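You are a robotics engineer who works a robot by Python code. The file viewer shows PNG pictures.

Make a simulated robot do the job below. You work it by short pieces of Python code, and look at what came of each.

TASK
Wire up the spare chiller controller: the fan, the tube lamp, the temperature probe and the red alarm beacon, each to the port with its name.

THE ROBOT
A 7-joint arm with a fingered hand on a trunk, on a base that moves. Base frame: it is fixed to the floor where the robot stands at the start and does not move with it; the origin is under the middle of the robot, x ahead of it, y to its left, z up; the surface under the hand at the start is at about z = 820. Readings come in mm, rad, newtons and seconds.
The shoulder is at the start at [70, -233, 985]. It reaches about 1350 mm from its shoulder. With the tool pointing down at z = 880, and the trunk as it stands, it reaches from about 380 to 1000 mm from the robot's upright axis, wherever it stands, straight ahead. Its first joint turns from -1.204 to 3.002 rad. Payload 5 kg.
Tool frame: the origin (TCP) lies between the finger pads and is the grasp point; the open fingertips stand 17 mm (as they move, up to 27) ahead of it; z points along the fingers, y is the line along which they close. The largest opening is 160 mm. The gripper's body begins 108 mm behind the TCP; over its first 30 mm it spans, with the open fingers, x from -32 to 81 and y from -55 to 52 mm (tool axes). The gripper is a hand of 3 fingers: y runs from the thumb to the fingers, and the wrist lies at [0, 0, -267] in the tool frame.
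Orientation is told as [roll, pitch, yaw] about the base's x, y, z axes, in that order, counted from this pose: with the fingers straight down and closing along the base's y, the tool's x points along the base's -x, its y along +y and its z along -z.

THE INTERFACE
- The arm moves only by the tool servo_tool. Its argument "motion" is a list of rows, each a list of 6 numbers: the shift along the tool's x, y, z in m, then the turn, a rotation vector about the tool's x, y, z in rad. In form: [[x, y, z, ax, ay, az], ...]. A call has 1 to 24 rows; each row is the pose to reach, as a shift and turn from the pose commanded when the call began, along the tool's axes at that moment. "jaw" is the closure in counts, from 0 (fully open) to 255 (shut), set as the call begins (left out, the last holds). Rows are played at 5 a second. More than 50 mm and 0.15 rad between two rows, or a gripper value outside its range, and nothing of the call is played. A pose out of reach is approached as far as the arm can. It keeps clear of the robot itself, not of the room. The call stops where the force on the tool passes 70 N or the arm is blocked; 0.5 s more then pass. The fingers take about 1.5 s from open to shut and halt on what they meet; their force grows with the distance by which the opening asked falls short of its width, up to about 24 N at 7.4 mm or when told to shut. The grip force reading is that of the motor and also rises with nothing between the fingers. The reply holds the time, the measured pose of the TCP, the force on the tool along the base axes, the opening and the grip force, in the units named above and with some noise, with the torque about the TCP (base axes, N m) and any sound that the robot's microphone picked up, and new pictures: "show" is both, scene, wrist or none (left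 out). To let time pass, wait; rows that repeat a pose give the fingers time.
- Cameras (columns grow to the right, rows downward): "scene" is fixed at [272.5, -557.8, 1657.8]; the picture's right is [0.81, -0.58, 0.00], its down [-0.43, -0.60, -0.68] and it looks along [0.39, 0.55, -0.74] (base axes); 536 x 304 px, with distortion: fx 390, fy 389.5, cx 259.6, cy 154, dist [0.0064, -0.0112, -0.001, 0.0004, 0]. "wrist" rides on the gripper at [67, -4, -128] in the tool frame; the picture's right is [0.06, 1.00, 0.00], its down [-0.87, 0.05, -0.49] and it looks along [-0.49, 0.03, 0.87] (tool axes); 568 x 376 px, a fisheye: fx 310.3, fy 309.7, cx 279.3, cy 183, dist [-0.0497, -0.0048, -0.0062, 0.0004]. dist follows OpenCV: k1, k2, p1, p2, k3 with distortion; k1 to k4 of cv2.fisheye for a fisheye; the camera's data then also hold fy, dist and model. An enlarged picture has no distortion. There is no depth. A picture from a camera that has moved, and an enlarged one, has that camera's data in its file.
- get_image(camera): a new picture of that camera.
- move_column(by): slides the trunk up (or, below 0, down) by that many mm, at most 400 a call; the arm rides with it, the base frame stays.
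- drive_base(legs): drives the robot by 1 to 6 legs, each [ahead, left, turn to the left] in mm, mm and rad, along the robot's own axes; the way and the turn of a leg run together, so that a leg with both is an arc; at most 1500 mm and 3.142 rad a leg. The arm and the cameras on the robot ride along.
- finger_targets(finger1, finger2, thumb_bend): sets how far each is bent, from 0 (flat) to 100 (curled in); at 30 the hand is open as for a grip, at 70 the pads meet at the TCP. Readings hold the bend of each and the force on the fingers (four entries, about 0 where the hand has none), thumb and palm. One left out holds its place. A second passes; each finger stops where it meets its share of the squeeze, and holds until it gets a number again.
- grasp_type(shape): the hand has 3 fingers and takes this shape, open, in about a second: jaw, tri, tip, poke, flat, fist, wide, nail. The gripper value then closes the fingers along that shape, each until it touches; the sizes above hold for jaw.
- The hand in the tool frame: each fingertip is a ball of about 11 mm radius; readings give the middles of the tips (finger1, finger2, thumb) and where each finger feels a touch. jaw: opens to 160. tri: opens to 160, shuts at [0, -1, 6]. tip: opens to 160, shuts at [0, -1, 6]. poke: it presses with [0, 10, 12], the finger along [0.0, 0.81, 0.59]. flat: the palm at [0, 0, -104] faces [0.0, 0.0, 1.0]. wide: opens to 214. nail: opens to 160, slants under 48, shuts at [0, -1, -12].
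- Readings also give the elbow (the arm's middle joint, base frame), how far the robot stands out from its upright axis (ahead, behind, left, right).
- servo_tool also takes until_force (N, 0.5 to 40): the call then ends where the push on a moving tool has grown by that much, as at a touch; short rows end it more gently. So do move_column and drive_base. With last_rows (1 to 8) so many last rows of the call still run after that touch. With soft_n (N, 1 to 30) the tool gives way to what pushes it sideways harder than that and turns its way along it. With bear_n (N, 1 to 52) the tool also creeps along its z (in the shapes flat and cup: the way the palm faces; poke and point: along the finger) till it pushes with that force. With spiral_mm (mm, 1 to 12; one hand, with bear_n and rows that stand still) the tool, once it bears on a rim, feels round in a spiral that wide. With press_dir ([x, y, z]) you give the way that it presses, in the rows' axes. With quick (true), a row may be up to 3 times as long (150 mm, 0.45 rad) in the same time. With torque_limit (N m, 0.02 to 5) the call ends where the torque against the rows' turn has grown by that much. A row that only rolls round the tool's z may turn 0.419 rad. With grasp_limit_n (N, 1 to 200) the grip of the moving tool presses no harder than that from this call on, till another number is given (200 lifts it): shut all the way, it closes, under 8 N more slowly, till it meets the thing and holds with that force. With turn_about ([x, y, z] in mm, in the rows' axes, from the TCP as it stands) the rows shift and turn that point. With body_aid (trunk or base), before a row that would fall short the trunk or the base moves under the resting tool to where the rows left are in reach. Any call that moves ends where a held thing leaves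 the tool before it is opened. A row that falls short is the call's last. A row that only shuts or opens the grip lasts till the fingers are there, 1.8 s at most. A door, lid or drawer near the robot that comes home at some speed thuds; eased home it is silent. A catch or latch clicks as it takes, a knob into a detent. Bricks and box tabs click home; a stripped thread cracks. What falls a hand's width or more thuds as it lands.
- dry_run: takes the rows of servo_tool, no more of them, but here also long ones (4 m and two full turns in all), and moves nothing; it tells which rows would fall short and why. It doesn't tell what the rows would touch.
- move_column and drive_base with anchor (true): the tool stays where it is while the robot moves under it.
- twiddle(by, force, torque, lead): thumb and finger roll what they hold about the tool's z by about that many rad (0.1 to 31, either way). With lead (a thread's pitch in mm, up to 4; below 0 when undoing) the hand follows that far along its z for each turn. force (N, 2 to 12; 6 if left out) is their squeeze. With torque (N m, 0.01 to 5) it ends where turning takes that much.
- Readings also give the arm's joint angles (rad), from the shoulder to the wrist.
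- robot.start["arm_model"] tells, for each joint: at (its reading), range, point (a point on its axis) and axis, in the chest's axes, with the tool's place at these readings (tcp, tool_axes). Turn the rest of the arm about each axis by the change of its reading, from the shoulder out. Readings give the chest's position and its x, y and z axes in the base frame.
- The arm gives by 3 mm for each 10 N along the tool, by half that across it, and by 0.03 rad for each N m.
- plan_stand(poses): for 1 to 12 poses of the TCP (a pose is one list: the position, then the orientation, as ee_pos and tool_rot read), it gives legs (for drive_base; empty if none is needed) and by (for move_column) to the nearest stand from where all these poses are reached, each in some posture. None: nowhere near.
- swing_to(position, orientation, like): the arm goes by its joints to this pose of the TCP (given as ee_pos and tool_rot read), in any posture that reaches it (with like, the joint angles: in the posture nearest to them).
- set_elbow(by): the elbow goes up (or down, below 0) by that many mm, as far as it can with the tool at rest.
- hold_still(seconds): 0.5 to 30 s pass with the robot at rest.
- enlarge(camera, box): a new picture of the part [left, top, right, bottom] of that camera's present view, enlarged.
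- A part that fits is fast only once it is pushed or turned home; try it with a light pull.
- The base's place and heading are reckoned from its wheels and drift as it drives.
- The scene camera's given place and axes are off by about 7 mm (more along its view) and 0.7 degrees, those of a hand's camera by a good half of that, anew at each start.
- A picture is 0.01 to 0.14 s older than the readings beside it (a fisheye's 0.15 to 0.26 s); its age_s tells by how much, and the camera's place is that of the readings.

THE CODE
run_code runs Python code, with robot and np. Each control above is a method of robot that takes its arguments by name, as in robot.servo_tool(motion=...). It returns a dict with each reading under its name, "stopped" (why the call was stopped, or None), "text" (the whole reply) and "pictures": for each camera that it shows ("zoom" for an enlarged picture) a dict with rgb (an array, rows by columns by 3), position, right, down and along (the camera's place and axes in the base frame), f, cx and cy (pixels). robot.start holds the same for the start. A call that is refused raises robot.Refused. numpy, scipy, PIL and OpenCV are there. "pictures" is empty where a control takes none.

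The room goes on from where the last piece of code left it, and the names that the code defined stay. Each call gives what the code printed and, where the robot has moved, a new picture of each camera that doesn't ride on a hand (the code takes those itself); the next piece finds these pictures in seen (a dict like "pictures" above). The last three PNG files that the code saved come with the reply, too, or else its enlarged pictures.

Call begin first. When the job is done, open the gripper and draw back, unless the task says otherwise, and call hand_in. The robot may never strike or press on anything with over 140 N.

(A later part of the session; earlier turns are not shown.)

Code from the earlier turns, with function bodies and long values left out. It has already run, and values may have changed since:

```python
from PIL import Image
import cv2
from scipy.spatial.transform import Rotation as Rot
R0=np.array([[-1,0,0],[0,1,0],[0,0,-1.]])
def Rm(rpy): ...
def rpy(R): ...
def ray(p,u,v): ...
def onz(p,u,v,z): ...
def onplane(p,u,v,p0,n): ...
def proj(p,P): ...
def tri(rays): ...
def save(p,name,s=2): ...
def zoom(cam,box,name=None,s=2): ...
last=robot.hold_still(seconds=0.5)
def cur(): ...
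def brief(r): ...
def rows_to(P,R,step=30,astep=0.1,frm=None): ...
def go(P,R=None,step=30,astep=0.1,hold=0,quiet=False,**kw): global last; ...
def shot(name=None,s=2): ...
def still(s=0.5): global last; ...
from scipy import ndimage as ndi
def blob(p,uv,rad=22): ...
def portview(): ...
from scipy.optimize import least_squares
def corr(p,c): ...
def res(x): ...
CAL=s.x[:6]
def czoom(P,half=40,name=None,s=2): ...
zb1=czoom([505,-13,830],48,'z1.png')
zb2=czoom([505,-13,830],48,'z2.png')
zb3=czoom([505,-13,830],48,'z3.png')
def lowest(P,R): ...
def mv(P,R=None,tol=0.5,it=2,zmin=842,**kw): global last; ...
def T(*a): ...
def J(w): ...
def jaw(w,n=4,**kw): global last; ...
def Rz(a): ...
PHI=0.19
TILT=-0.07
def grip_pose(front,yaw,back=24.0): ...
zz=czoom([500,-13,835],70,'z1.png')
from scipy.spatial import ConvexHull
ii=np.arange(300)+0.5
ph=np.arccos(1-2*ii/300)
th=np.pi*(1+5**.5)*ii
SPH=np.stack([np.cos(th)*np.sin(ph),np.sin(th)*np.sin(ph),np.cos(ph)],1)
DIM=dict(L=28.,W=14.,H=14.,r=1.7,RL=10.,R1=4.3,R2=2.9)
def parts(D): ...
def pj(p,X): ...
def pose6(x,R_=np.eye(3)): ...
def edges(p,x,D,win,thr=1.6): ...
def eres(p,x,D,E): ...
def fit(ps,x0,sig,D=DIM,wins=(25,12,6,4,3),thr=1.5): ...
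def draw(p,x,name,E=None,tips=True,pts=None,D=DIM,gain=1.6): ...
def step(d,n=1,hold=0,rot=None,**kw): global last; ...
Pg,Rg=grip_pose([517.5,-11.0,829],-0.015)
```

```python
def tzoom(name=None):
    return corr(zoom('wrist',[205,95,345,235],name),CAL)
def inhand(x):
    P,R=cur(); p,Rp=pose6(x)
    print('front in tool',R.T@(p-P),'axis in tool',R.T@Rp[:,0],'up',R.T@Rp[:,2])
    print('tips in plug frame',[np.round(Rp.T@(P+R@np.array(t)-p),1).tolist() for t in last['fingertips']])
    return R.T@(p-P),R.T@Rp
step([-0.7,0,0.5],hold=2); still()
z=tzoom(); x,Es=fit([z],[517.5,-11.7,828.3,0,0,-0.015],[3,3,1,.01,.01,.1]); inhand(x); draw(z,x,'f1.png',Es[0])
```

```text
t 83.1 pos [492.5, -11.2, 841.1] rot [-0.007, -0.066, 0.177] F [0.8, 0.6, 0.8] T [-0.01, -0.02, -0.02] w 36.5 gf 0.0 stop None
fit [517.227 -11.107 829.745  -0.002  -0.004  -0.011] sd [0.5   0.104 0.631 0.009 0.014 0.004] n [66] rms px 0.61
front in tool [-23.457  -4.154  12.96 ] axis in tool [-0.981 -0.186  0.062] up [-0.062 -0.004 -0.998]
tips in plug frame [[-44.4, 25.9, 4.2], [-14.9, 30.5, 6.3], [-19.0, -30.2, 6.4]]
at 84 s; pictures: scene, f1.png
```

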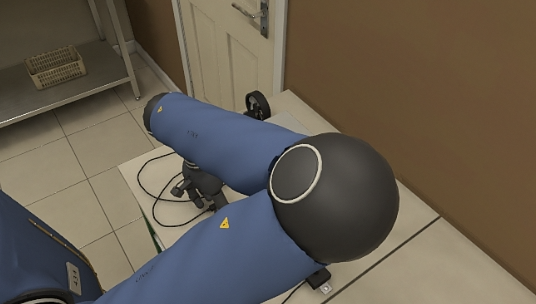

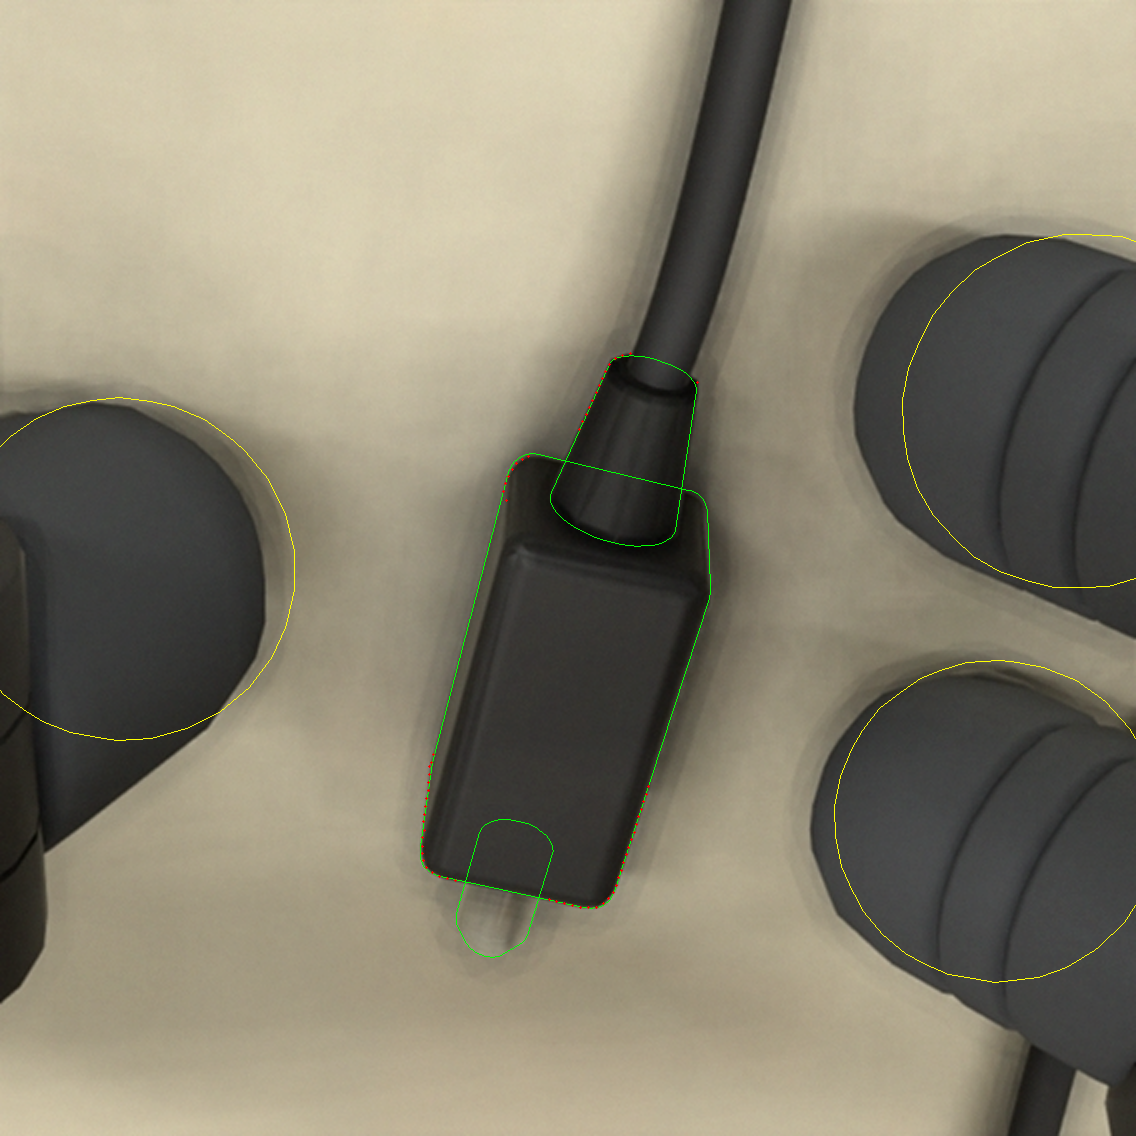

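```python
step([0.8,1.5,0],rot=[0,0.02,0],hold=1)
step([0,0,-5],n=10,until_force=2.5)
jaw(22,3); jaw(16,3); jaw(12,4); 
still(); z=tzoom(); x,Es=fit([z],x,[3,3,1,.03,.03,.1]); inhand(x); draw(z,x,'f1.png',Es[0])
jaw(6,5); brief(last)
still(); z=tzoom(); x,Es=fit([z],x,[3,3,1,.03,.03,.1]); inhand(x); draw(z,x,'f2.png',Es[0])
```

```text
t 84.4 pos [491.6, -10.2, 839.5] rot [-0.004, -0.044, 0.176] F [0.0, 0.7, 0.0] T [0.04, 0.02, 0.02] w 37.0 gf 0.1 stop None
t 85.5 pos [491.8, -10.4, 839.3] rot [-0.004, -0.044, 0.176] F [-0.2, 0.3, -0.2] T [0.05, 0.0, 0.0] w 36.7 gf 0.0 stop stopped in row 3: the force on the tool changed by as much as was asked; the commanded pose now lies on the row's line, as far along as the tool got
   > touch: [[21.5, 27.1, 17.8], -, -]
w 22.9 gf 0.1 tips [[14.6, 21.9, 5.7], [-14.4, 22.5, 5.9], [0.2, -24.1, 4.6]] ff [0.6, 0.0, 0.0, 0.1, 0.1, 0.0] touch [[21.0, 20.2, 18.2], None, None] F [-0.5, -0.4, 0.2]
w 13.1 gf 1.9 tips [[14.8, 15.1, 5.6], [-15.4, 15.8, 6.1], [-0.3, -17.4, 3.7]] ff [1.0, 0.4, 0.0, 0.1, 0.4, 0.0] touch [[13.6, 8.4, 10.5], [-14.0, 6.2, 5.9], [-3.0, -6.6, 6.8]] F [-1.0, 0.9, 2.9]
w 11.6 gf 0.4 tips [[14.7, 15.4, 5.6], [-15.4, 15.8, 6.1], [0.2, -16.8, 4.7]] ff [0.5, 0.4, 0.0, 0.0, 0.3, 0.1] touch [[13.6, 6.5, 10.5], [-13.1, 5.8, 6.1], [-3.1, -6.6, 5.3]] F [-0.3, -0.2, 0.9]
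fit [517.089 -12.351 831.392  -0.004  -0.092  -0.045] sd [0.832 0.188 0.778 0.023 0.071 0.01 ] n [62] rms px 0.52
front in tool [-23.195  -6.846   8.563] axis in tool [-0.975 -0.219 -0.048] up [ 0.045  0.02  -0.999]
tips in plug frame [[-41.6, 13.9, 5.1], [-12.4, 20.4, 3.3], [-20.4, -14.9, 4.7]]
w 10.7 gf 14.7 tips [[14.7, 12.1, 5.4], [-15.1, 15.9, 5.9], [0.8, -13.9, 2.4]] ff [3.9, 6.7, 0.0, 0.1, 11.7, 0.0] touch [[12.7, 6.0, 10.1], [-14.0, 6.9, 5.3], [-2.9, -5.1, 5.3]] F [-0.4, -0.4, 1.4]
t 91.3 pos [492.6, -9.5, 839.3] rot [-0.004, -0.044, 0.176] F [-0.4, -0.4, 1.4] T [0.02, 0.01, -0.02] w 10.7 gf 14.7 stop None
fit [516.865 -11.6   833.604  -0.14   -0.117  -0.008] sd [0.951 0.16  0.989 0.023 0.052 0.005] n [47] rms px 0.47
front in tool [-23.267  -6.191   6.751] axis in tool [-0.981 -0.182 -0.073] up [ 0.045  0.154 -0.987]
tips in plug frame [[-40.5, 10.3, 5.9], [-12.0, 19.8, 4.6], [-20.8, -12.9, 2.6]]
at 92 s; pictures: scene, f1.png, f2.png
```

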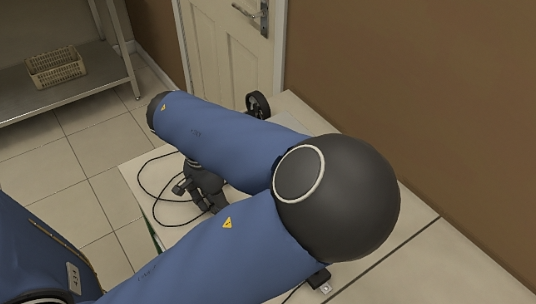

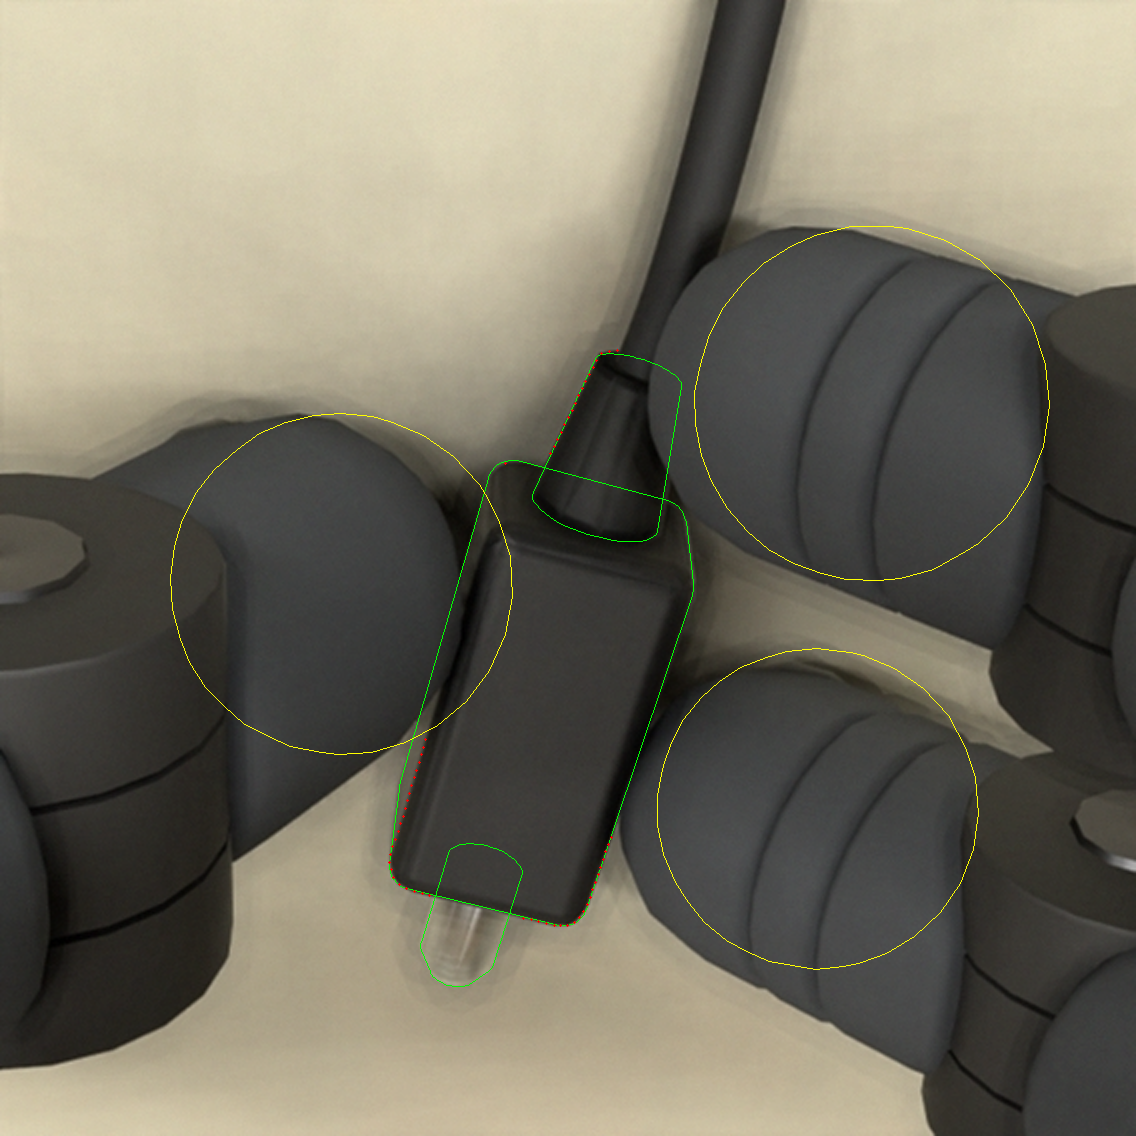

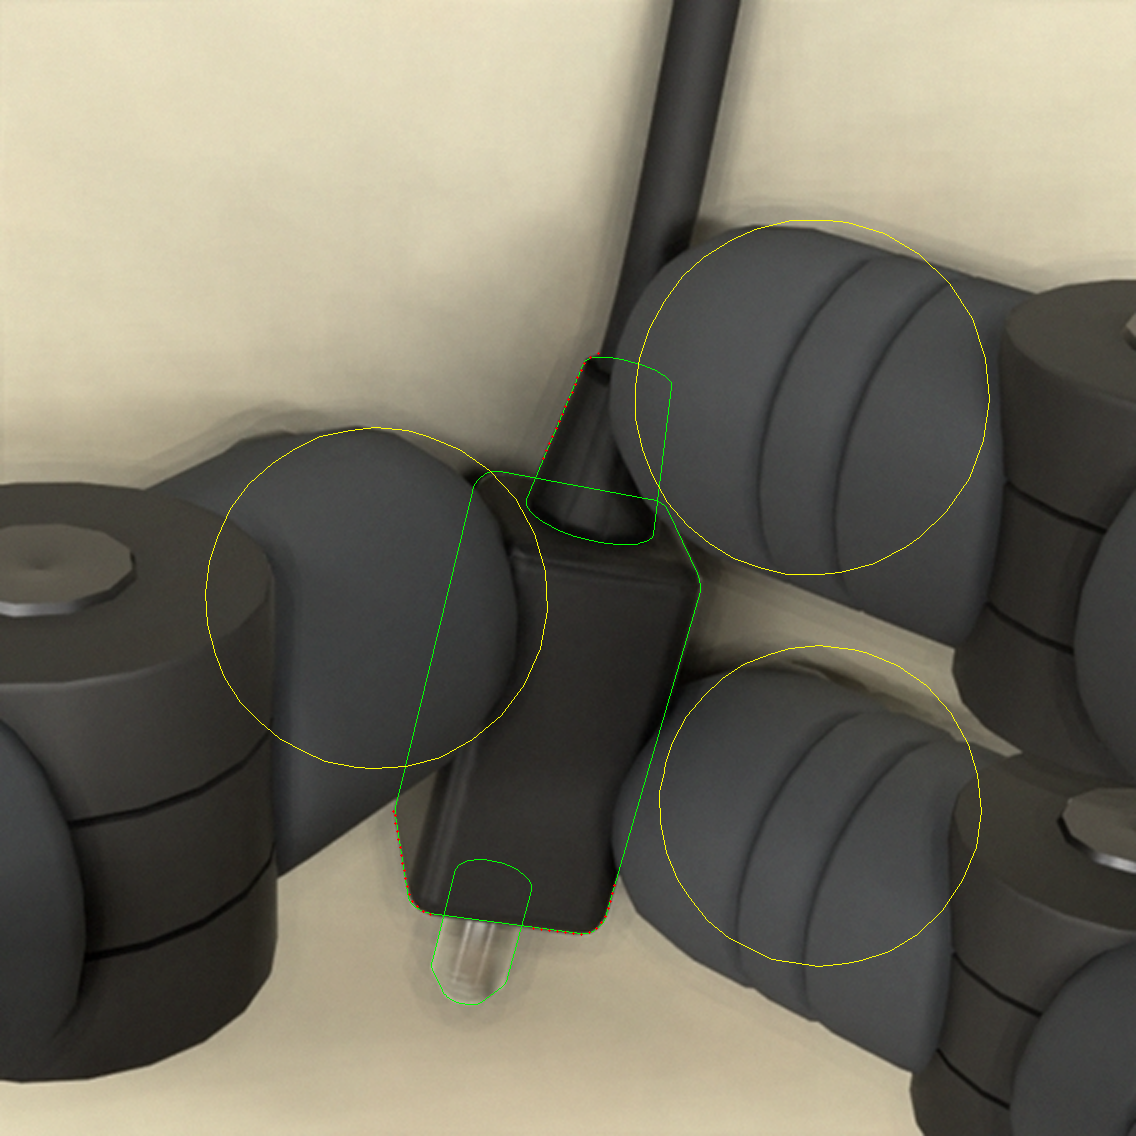

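```python
def tips(): print('w',last['grip_width'],'gf',last['gripper_force'],'ff',last['finger forces'],'tips',last['fingertips'])
HP,HR=inhand(x)
def pred():
    P,R=cur(); return np.r_[P+R@HP,Rot.from_matrix(R@HR).as_euler('xyz')]
def look(name='f1.png',sig=(2,2,2,.1,.1,.1),pts=None,wins=(12,6,4,3)):
    global HP,HR,x,z
    still(); z=tzoom(); x,Es=fit([z],pred(),sig,wins=wins); HP,HR=inhand(x); draw(z,x,name,Es[0],pts=pts,tips=False); tips(); return x
step([0,0,15],n=5,hold=1); tips()
look('f1.png')
step([0,0,45],n=5,hold=1); tips()
look('f2.png')
```

```text
front in tool [-23.267  -6.191   6.751] axis in tool [-0.981 -0.182 -0.073] up [ 0.045  0.154 -0.987]
tips in plug frame [[-40.5, 10.3, 5.9], [-12.0, 19.8, 4.6], [-20.8, -12.9, 2.6]]
t 93.5 pos [493.0, -11.1, 854.7] rot [-0.004, -0.044, 0.176] F [0.4, 0.5, 0.0] T [-0.01, -0.03, -0.03] w 7.5 gf 3.5 stop None
   > touch: [[12.3, 6.7, 14.3], [-12.3, 7.1, 5.7], [-2.9, -5.0, 5.9]]
w 7.5 gf 3.5 ff [0.7, 3.4, 0.0, 0.0, 3.6, 0.0] tips [[15.4, 10.6, 5.3], [-15.1, 15.9, 5.9], [-0.3, -14.5, 3.9]]
fit [518.747 -12.596 849.477  -0.179  -0.231  -0.087] sd [0.607 0.115 0.804 0.025 0.034 0.006] n [61] rms px 0.47
front in tool [-24.834  -5.956   6.346] axis in tool [-0.949 -0.254 -0.187] up [ 0.129  0.227 -0.965]
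tips in plug frame [[-42.2, 3.8, 10.0], [-15.1, 17.5, 5.7], [-20.7, -15.5, 3.6]]
w 8.5 gf 7.1 ff [1.0, 4.2, 0.0, 0.1, 5.1, 0.0] tips [[15.4, 10.6, 5.3], [-14.8, 15.6, 6.8], [-0.3, -14.5, 3.9]]
t 95.4 pos [493.9, -11.3, 899.9] rot [-0.004, -0.044, 0.176] F [0.2, -0.3, 0.2] T [0.03, -0.01, 0.01] w 7.6 gf 4.3 stop None
   > touch: [[10.9, 7.6, 15.4], [-12.7, 7.4, 5.7], [-2.8, -5.2, 5.6]]
w 7.6 gf 4.3 ff [0.3, 2.9, 0.1, 0.1, 3.1, 0.0] tips [[15.1, 12.0, 5.1], [-14.8, 15.6, 6.8], [-0.3, -14.5, 3.9]]
fit [518.166 -11.817 894.834  -0.198  -0.26   -0.093] sd [0.386 0.099 0.647 0.026 0.034 0.006] n [69] rms px 0.64
front in tool [-23.588  -5.145   6.03 ] axis in tool [-0.942 -0.258 -0.215] up [ 0.149  0.253 -0.956]
tips in plug frame [[-40.7, 4.2, 11.0], [-13.8, 16.9, 5.8], [-19.1, -16.2, 3.1]]
w 7.5 gf 3.3 ff [0.1, 2.7, 0.0, 0.1, 2.6, 0.0] tips [[15.1, 12.0, 5.1], [-14.8, 15.6, 6.8], [-0.3, -14.5, 3.9]]
at 96 s; pictures: scene, f1.png, f2.png
```

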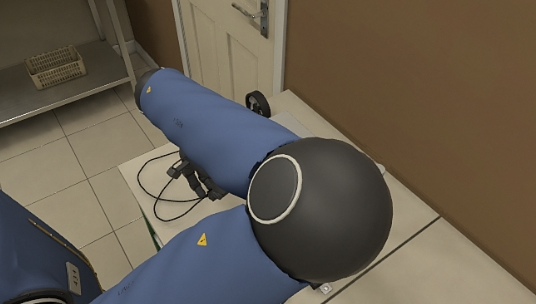

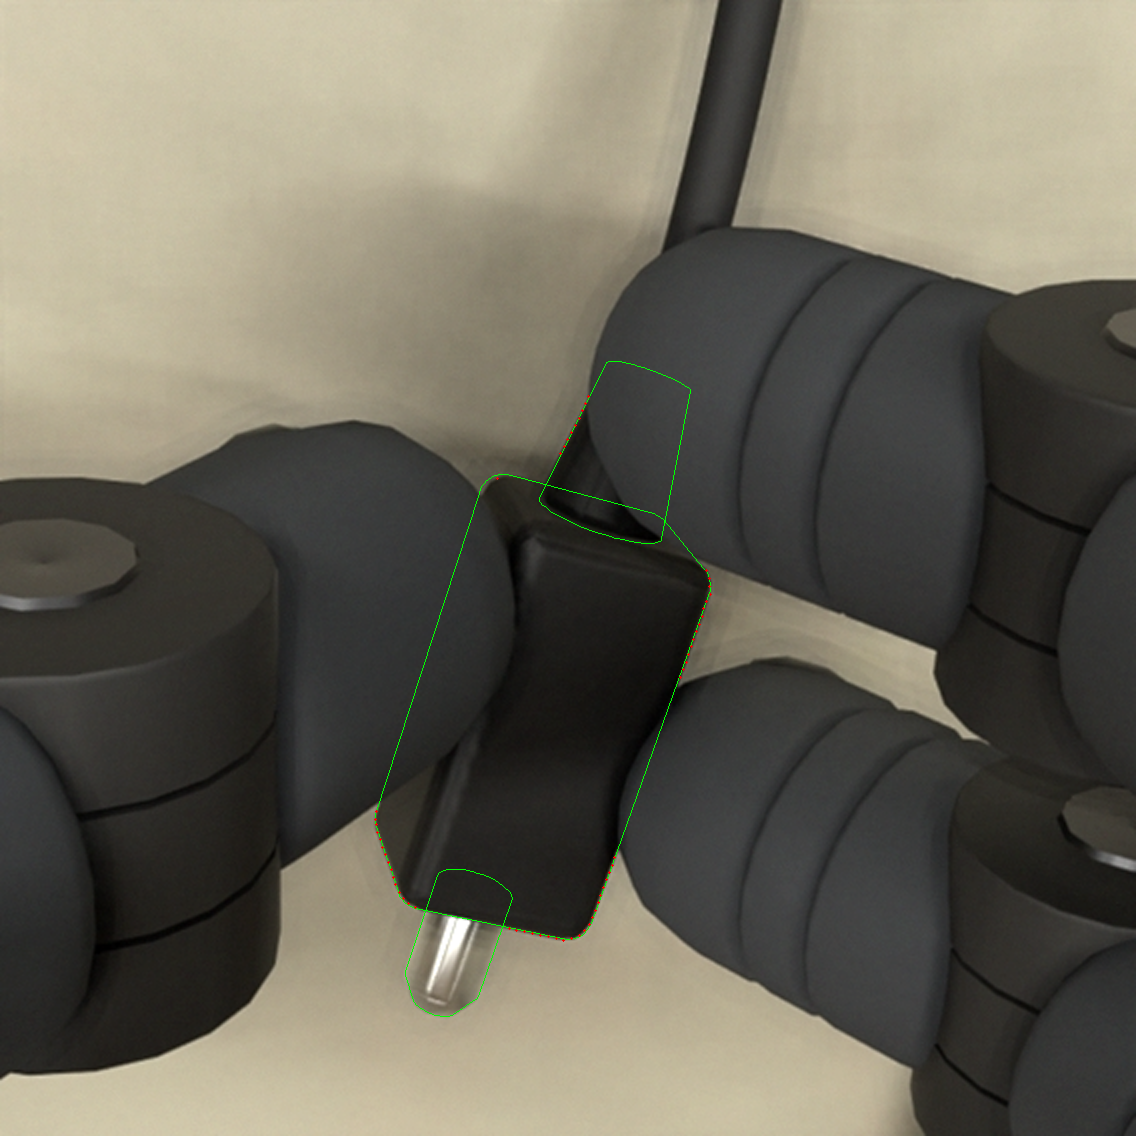

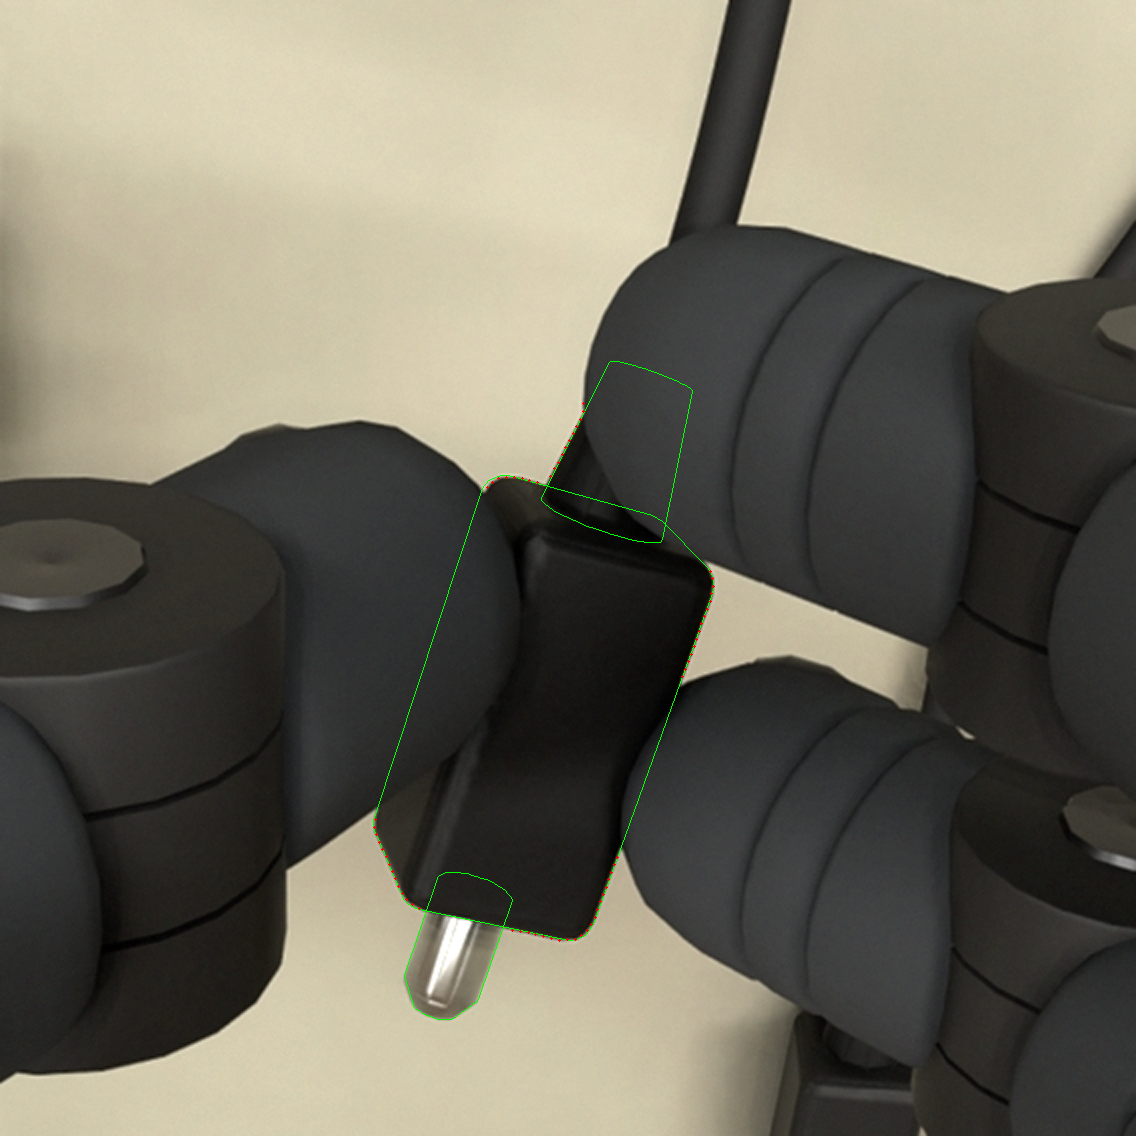

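```python
step([0,0,-48],n=6,hold=1)
def ft(**kw):
    global last
    last=robot.finger_targets(**kw); tips(); print('   bend',last['bend'],'touch',last.get('touch'),'F',last['wrist_force'],last['stopped']); return last
print(last['bend'])
ft(finger1=62)
look('f1.png')
ft(finger2=75,thumb_bend=75)
look('f2.png')
still(3); look('f3.png')
# hand geometry from the earlier picture
P,R=cur(); wv=corr(shot(),CAL)
def tray(u,v,X):
    o,d=ray(wv,u/2,v/2); o=R.T@(o-P); d=R.T@d; return o+d*(X-o[0])/d[0]
for X in(12,14,16): print(X,'thumb dip',tray(352,326,X),'thumb pip',tray(187,403,X+2),'outer',tray(128,415,X),'f1 dip',tray(768,277,15+X),'f2 dip',tray(742,400,-15+X),'f1 pip',tray(903,368,15+X))
```

```text
t 97.7 pos [494.0, -9.4, 853.1] rot [-0.004, -0.044, 0.176] F [0.3, -0.5, 0.2] T [-0.01, 0.03, -0.03] w 6.8 gf 3.4 stop None
   > touch: [[10.6, 8.1, 16.2], [-13.9, 6.8, 5.6], [-3.4, -4.6, 6.1]]
[70.0, 68.0, 68.0]
w 27.5 gf 2.4 ff [0.0, 2.7, 0.0, 0.1, 2.7, 0.0] tips [[15.1, 25.5, 5.7], [-14.8, 15.6, 6.8], [-0.3, -14.5, 3.9]]
   bend [63.0, 68.0, 68.0] touch [None, [-12.6, 7.2, 6.5], [-4.0, -4.8, 5.8]] F [-0.9, -0.1, 0.2] None
fit [519.044 -12.088 847.353  -0.145  -0.229  -0.117] sd [0.38  0.107 0.528 0.023 0.034 0.006] n [75] rms px 0.61
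front in tool [-23.807  -6.986   6.929] axis in tool [-0.941 -0.282 -0.185] up [ 0.131  0.199 -0.971]
tips in plug frame [[-45.6, 18.2, 12.8], [-14.8, 18.4, 5.8], [-19.4, -14.8, 4.5]]
w 27.5 gf 2.4 ff [0.0, 2.6, 0.1, 0.0, 2.7, 0.0] tips [[15.1, 25.5, 5.7], [-14.8, 15.6, 6.8], [-0.3, -14.5, 3.9]]
w 22.6 gf 15.2 ff [0.1, 15.0, 0.0, 0.1, 14.7, 0.0] tips [[15.1, 25.5, 5.7], [-14.4, 16.4, 6.6], [0.1, -8.7, 2.6]]
   bend [63.0, 67.0, 70.0] touch [None, [-11.6, 9.5, 6.1], [-4.4, -1.1, 6.1]] F [0.4, -0.4, -0.4] None
fit [518.225 -10.885 847.464  -0.229  -0.23   -0.225] sd [0.373 0.242 0.53  0.065 0.04  0.011] n [58] rms px 0.36
front in tool [-23.221  -5.659   6.686] axis in tool [-0.905 -0.381 -0.187] up [ 0.074  0.292 -0.954]
tips in plug frame [[-46.4, 11.1, 12.9], [-16.4, 15.6, 7.2], [-19.2, -13.4, 4.7]]
w 22.6 gf 15.1 ff [0.0, 15.0, 0.1, 0.1, 14.6, 0.1] tips [[15.1, 25.5, 5.7], [-14.4, 16.4, 6.6], [0.1, -8.7, 2.6]]
fit [518.153 -10.921 847.56   -0.237  -0.23   -0.226] sd [0.356 0.186 0.502 0.05  0.037 0.01 ] n [61] rms px 0.39
front in tool [-23.148  -5.682   6.587] axis in tool [-0.905 -0.382 -0.186] up [ 0.07   0.299 -0.952]
tips in plug frame [[-46.4, 11.0, 12.8], [-16.4, 15.7, 7.2], [-19.2, -13.4, 4.5]]
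w 22.6 gf 15.2 ff [0.0, 14.9, 0.0, 0.1, 14.7, 0.0] tips [[15.1, 25.5, 5.7], [-14.4, 16.4, 6.6], [0.1, -8.7, 2.6]]
12 thumb dip [ 12.    -43.301 -20.684] thumb pip [ 14.    -63.923 -57.08 ] outer [ 12.    -77.309 -60.21 ] f1 dip [ 27.     43.687 -15.174] f2 dip [ -3.     43.602 -16.493] f1 pip [ 27.     58.09  -52.558]
14 thumb dip [ 14.    -41.86  -24.658] thumb pip [ 16.    -61.674 -59.867] outer [ 14.    -74.667 -62.789] f1 dip [ 29.     41.472 -20.843] f2 dip [ -1.     42.317 -19.752] f1 pip [ 29.     55.183 -56.433]
16 thumb dip [ 16.    -40.418 -28.632] thumb pip [ 18.    -59.425 -62.654] outer [ 16.    -72.025 -65.367] f1 dip [ 31.     39.256 -26.512] f2 dip [  1.     41.031 -23.011] f1 pip [ 31.     52.276 -60.307]
at 104 s; pictures: scene, f1.png, f2.png, f3.png
```

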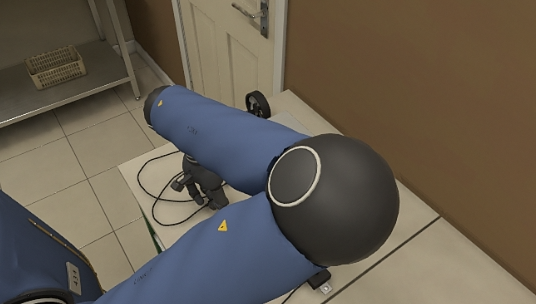

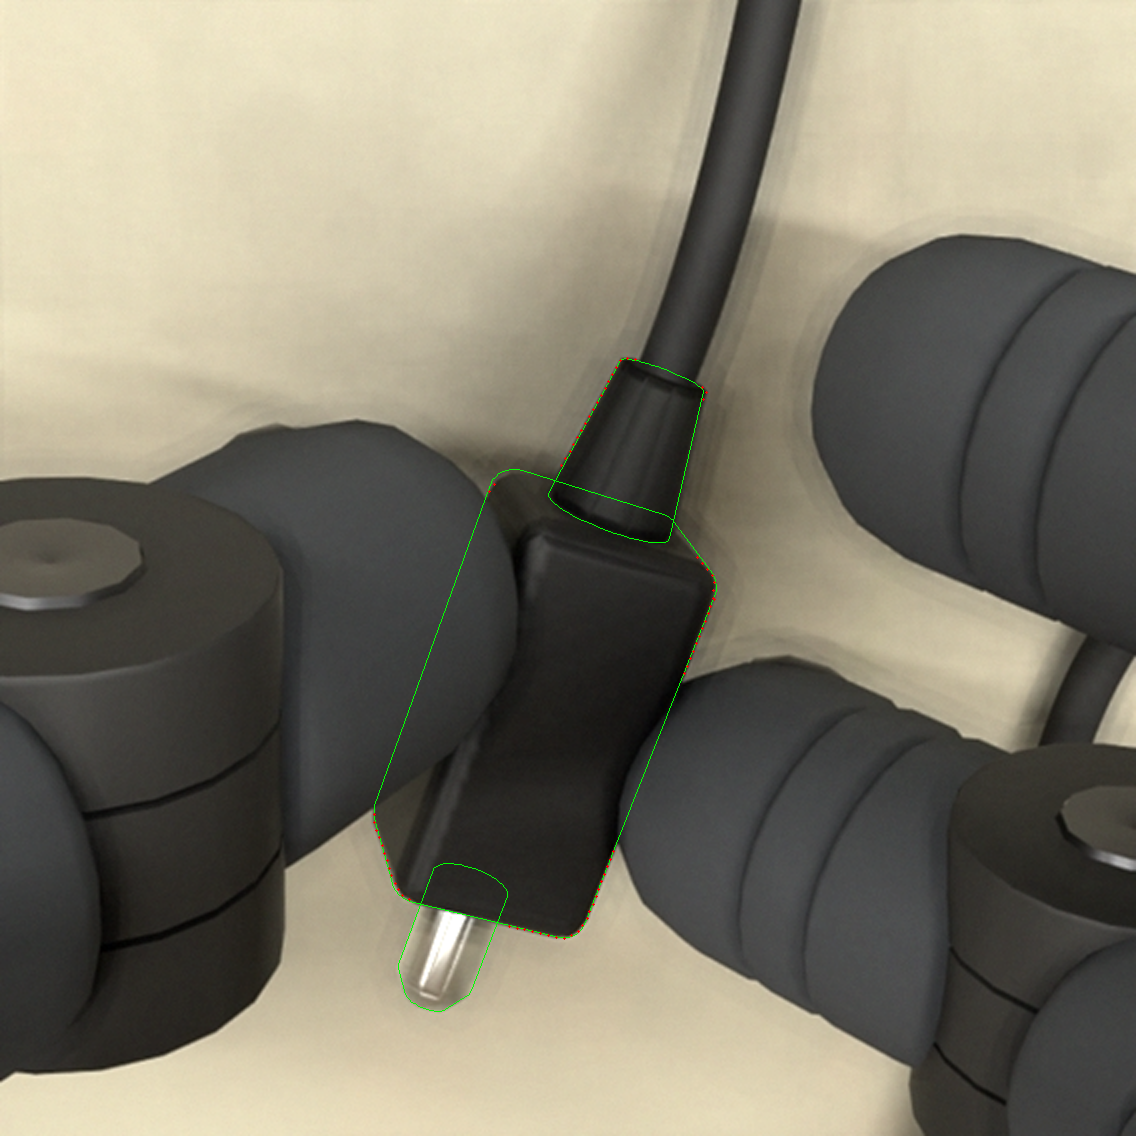

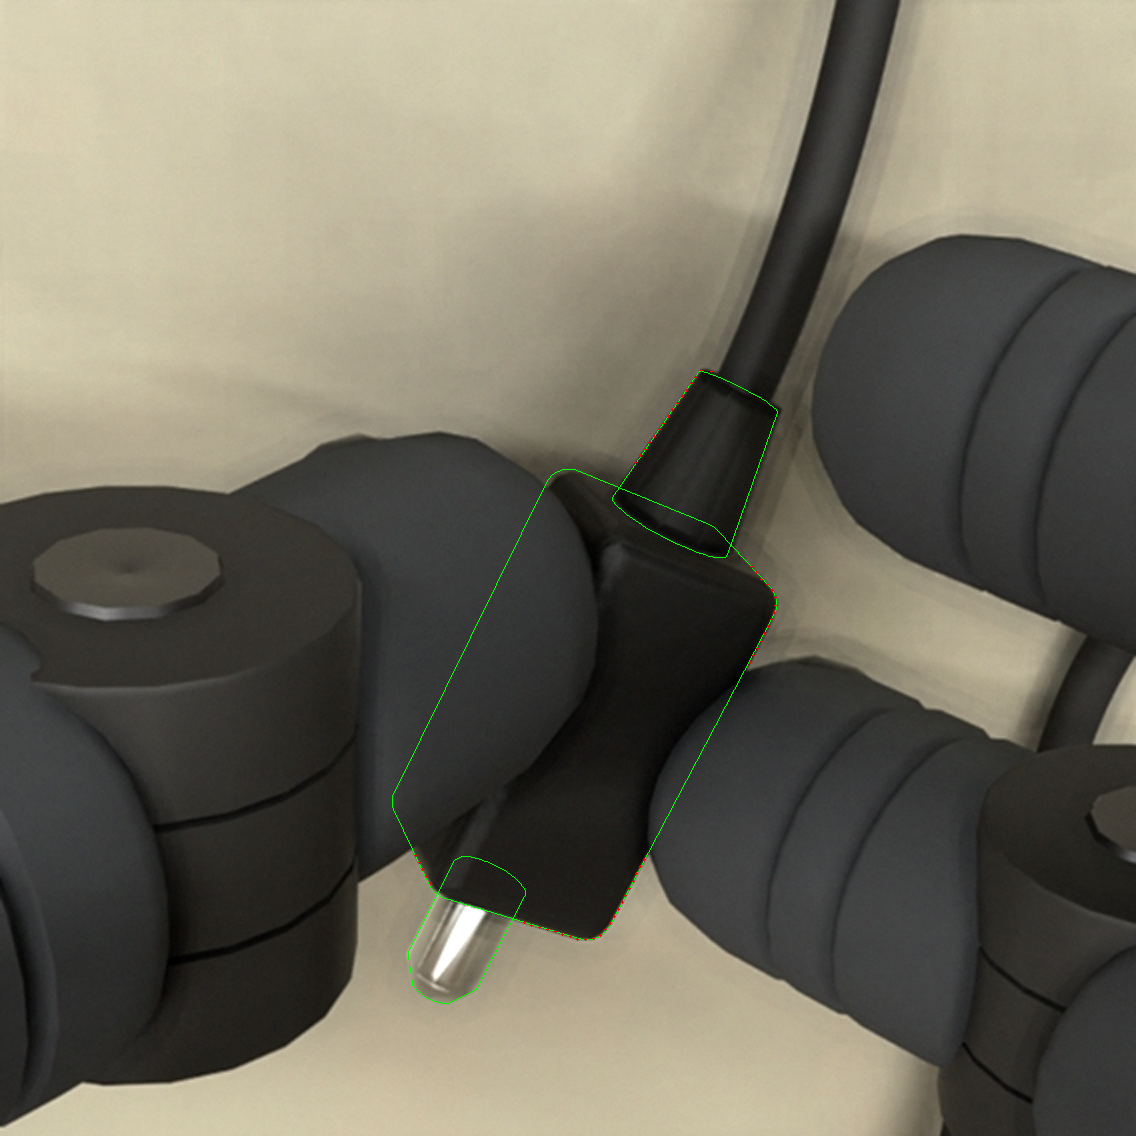

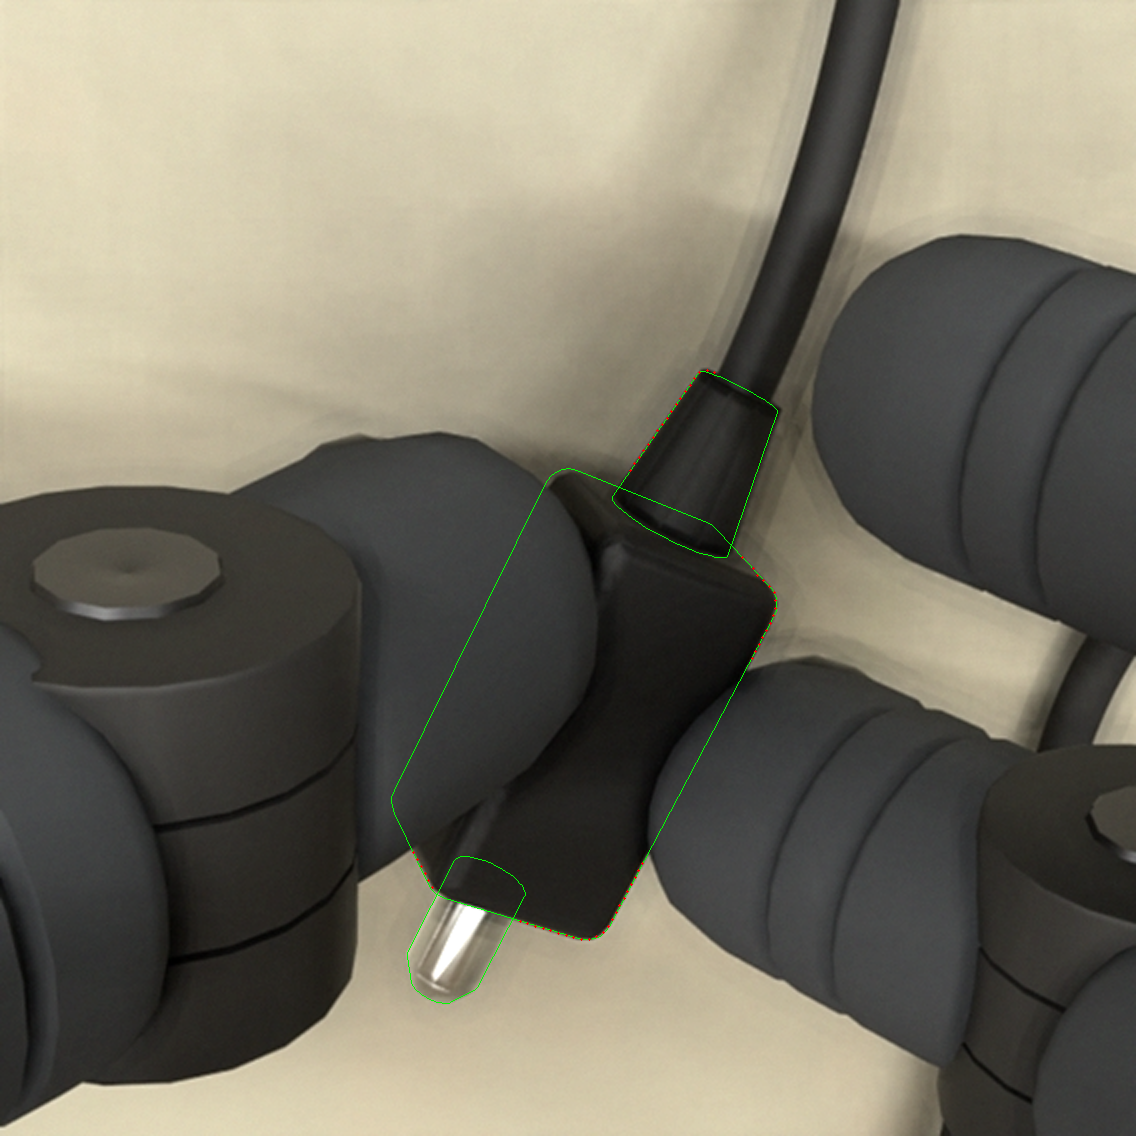

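```python
step([0,0,0],rot=[0,0,0.15],n=2,hold=1)
step([0,0,-16],n=16,until_force=2.0)
ft(finger2=67,thumb_bend=67)
ft(finger2=63,thumb_bend=63)
step([0,0,60],n=4,hold=1)
ims=[]
for b in (75,80,85,90,100):
    ft(finger1=b); ims.append(shot()['rgb'])
ft(finger2=68,thumb_bend=68); ims.append(shot()['rgb'])
Image.fromarray(np.vstack([np.hstack(ims[:3]),np.hstack(ims[3:])])).save('m.png')
```

```text
t 104.8 pos [493.4, -10.1, 852.7] rot [-0.009, -0.049, 0.326] F [-0.4, -0.2, -0.3] T [0.01, 0.0, -0.01] w 22.6 gf 14.9 stop None
   > touch: [-, [-11.7, 9.3, 6.7], [-4.4, -1.3, 5.2]]
t 107.9 pos [493.0, -9.7, 842.4] rot [-0.009, -0.049, 0.324] F [0.8, 0.6, 0.3] T [-0.02, 0.01, 0.03] w 22.4 gf 15.9 stop stopped in row 13: the force on the tool changed by as much as was asked; the commanded pose now lies on the row's line, as far along as the tool got
   > touch: [-, [-11.5, 10.2, 5.9], [-3.5, -0.8, 4.2]]
w 32.2 gf 0.2 ff [0.0, 0.1, 0.0, 0.1, 0.1, 0.1] tips [[14.7, 26.1, 5.6], [-14.8, 15.6, 5.9], [0.1, -18.4, 5.7]]
   bend [62.0, 67.0, 67.0] touch None F [-0.5, 0.0, -0.4] None
w 39.5 gf 0.0 ff [0.0, 0.0, 0.1, 0.0, 0.0, 0.0] tips [[14.7, 26.1, 5.6], [-15.3, 24.0, 5.6], [0.2, -25.8, 5.4]]
   bend [62.0, 63.0, 63.0] touch None F [0.3, 0.1, -0.7] None
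t 111.2 pos [493.6, -10.4, 899.5] rot [-0.009, -0.049, 0.324] F [-0.5, -0.1, -0.6] T [-0.01, 0.01, 0.01] w 39.5 gf 0.1 stop None
w 16.7 gf 0.0 ff [0.0, 0.0, 0.0, 0.0, 0.1, 0.1] tips [[15.1, 1.1, -1.0], [-15.3, 24.0, 5.6], [0.2, -25.8, 5.4]]
   bend [75.0, 63.0, 63.0] touch None F [-0.7, -0.5, 0.0] None
w 12.1 gf 0.1 ff [0.0, 0.1, 0.0, 0.0, 0.0, 0.0] tips [[14.7, -7.9, -9.7], [-15.3, 24.0, 5.6], [0.2, -25.8, 5.4]]
   bend [80.0, 63.0, 63.0] touch None F [1.0, 0.5, 0.5] None
w 16.1 gf 0.0 ff [0.1, 0.0, 0.0, 0.0, 0.0, 0.0] tips [[15.4, -16.4, -19.2], [-15.3, 24.0, 5.6], [0.2, -25.8, 5.4]]
   bend [85.0, 63.0, 63.0] touch None F [-0.5, 0.1, 0.9] None
w 19.3 gf 0.0 ff [0.0, 0.0, 0.0, 0.1, 0.0, 0.1] tips [[15.2, -19.5, -31.5], [-15.3, 24.0, 5.6], [0.0, -20.1, 0.2]]
   bend [90.0, 63.0, 64.0] touch None F [0.4, 0.2, 0.0] None
w 35.8 gf 0.0 ff [0.0, 0.1, 0.0, 0.1, 0.0, 0.1] tips [[14.4, -25.2, -51.6], [-15.3, 24.0, 5.6], [0.3, -16.0, -3.9]]
   bend [99.0, 63.0, 64.0] touch None F [0.0, 0.3, 0.0] None
w 39.5 gf 0.0 ff [0.1, 0.1, 0.0, 0.0, 0.0, 0.0] tips [[14.8, -24.5, -52.8], [-14.0, 15.0, 6.0], [-0.3, -7.1, -4.3]]
   bend [100.0, 68.0, 69.0] touch None F [-0.3, -0.7, 0.4] None
at 117 s; pictures: scene, m.png
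```

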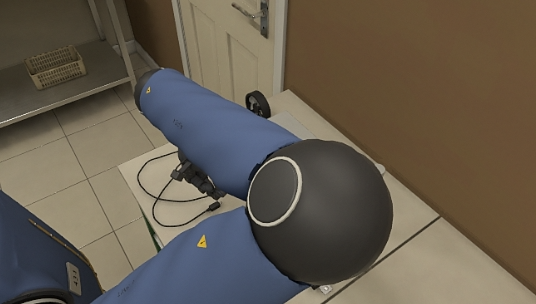

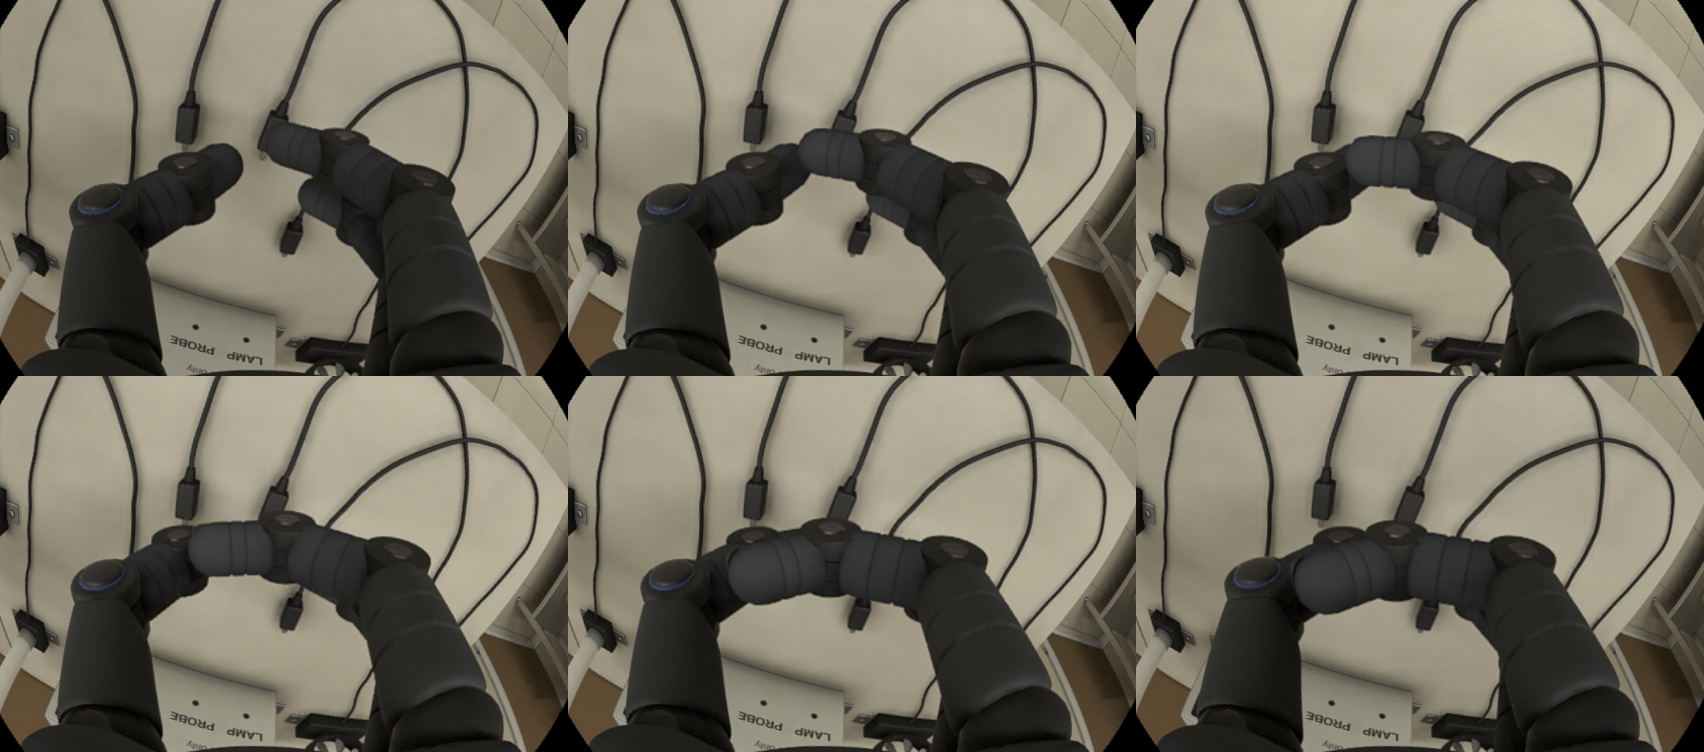

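```python
ft(finger2=55,thumb_bend=55); ft(finger1=55)
last=robot.grasp_type(shape='nail')
jaw(28,8)
ft(finger2=62,thumb_bend=62); a=shot()['rgb']
ft(finger2=68,thumb_bend=68); b=shot()['rgb']
ft(finger2=61,thumb_bend=61)
Image.fromarray(np.hstack([a,b])).resize((1704,564)).save('m.png')
print(last['text'])
```

```text
w 37.6 gf 0.1 ff [0.0, 0.0, 0.0, 0.0, 0.0, 0.0] tips [[14.8, -24.5, -52.8], [-15.1, 40.2, 5.7], [0.1, -31.0, -3.0]]
   bend [100.0, 55.0, 56.0] touch None F [1.0, -0.6, 0.0] None
w 20.6 gf 0.0 ff [0.1, 0.0, 0.0, 0.1, 0.1, 0.0] tips [[15.4, -1.8, -21.0], [-15.1, 40.2, 5.7], [0.4, -30.5, -4.0]]
   bend [81.0, 55.0, 56.0] touch None F [-0.6, 0.6, -0.5] None
w 29.1 gf 0.0 tips [[15.2, 25.1, -11.0], [-15.0, 25.1, -11.9], [-0.4, -26.2, -12.6]] ff [0.0, 0.0, 0.1, 0.1, 0.1, 0.1] touch None F [0.9, -0.1, 0.0]
w 29.5 gf 0.0 ff [0.1, 0.0, 0.1, 0.0, 0.1, 0.0] tips [[15.2, 25.1, -11.0], [-14.9, 16.8, -1.1], [0.0, -17.6, -6.1]]
   bend [68.0, 70.0, 63.0] touch None F [0.4, -0.9, 0.1] None
w 21.3 gf 0.1 ff [0.0, 0.0, 0.0, 0.0, 0.0, 0.1] tips [[15.2, 25.1, -11.0], [-14.8, 14.1, 6.2], [0.2, -7.6, -2.4]]
   bend [68.0, 68.0, 78.0] touch None F [0.4, 0.2, 1.3] None
w 44.2 gf 0.1 ff [0.1, 0.1, 0.1, 0.1, 0.1, 0.1] tips [[15.2, 25.1, -11.0], [-15.0, 28.1, 5.9], [-0.6, -30.0, 4.6]]
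   bend [68.0, 61.0, 61.0] touch None F [0.5, -0.9, -0.5] None
time_s: 128.0
ee_pos: [493.4, -10.2, 899.5]
tool_rot: [-0.009, -0.049, 0.324]
wrist_force: [0.5, -0.9, -0.5]
mean force: [-0.1, -0.06, -0.23]
torque: [-0.02, -0.03, -0.04]
grip_width: 44.2
gripper_force: 0.1
shape: fingers
bend: [68.0, 61.0, 61.0]
finger forces: [0.1, 0.1, 0.1, 0.1, 0.1, 0.1]
fingertips: [[15.2, 25.1, -11.0], [-15.0, 28.1, 5.9], [-0.6, -30.0, 4.6]]
joint angles: [2.468, 0.415, -1.881, 2.313, -1.063, 0.593, 1.607]
elbow: [407.5, -428.5, 1389.7]
trunk travel left (down, up): [-376.0, 564.0]
robot x, y, heading: [-3.3, -2.0, -0.002]
stands out: [543.0, 280.0, 280.0, 519.0]
chest position: [2.7, -3.2, 984.8]
chest axes: [[1.0, 0.0, -0.0033], [0.0, 1.0, 0.0027], [0.0033, -0.0027, 1.0]]
at 128 s; pictures: scene, m.png
```

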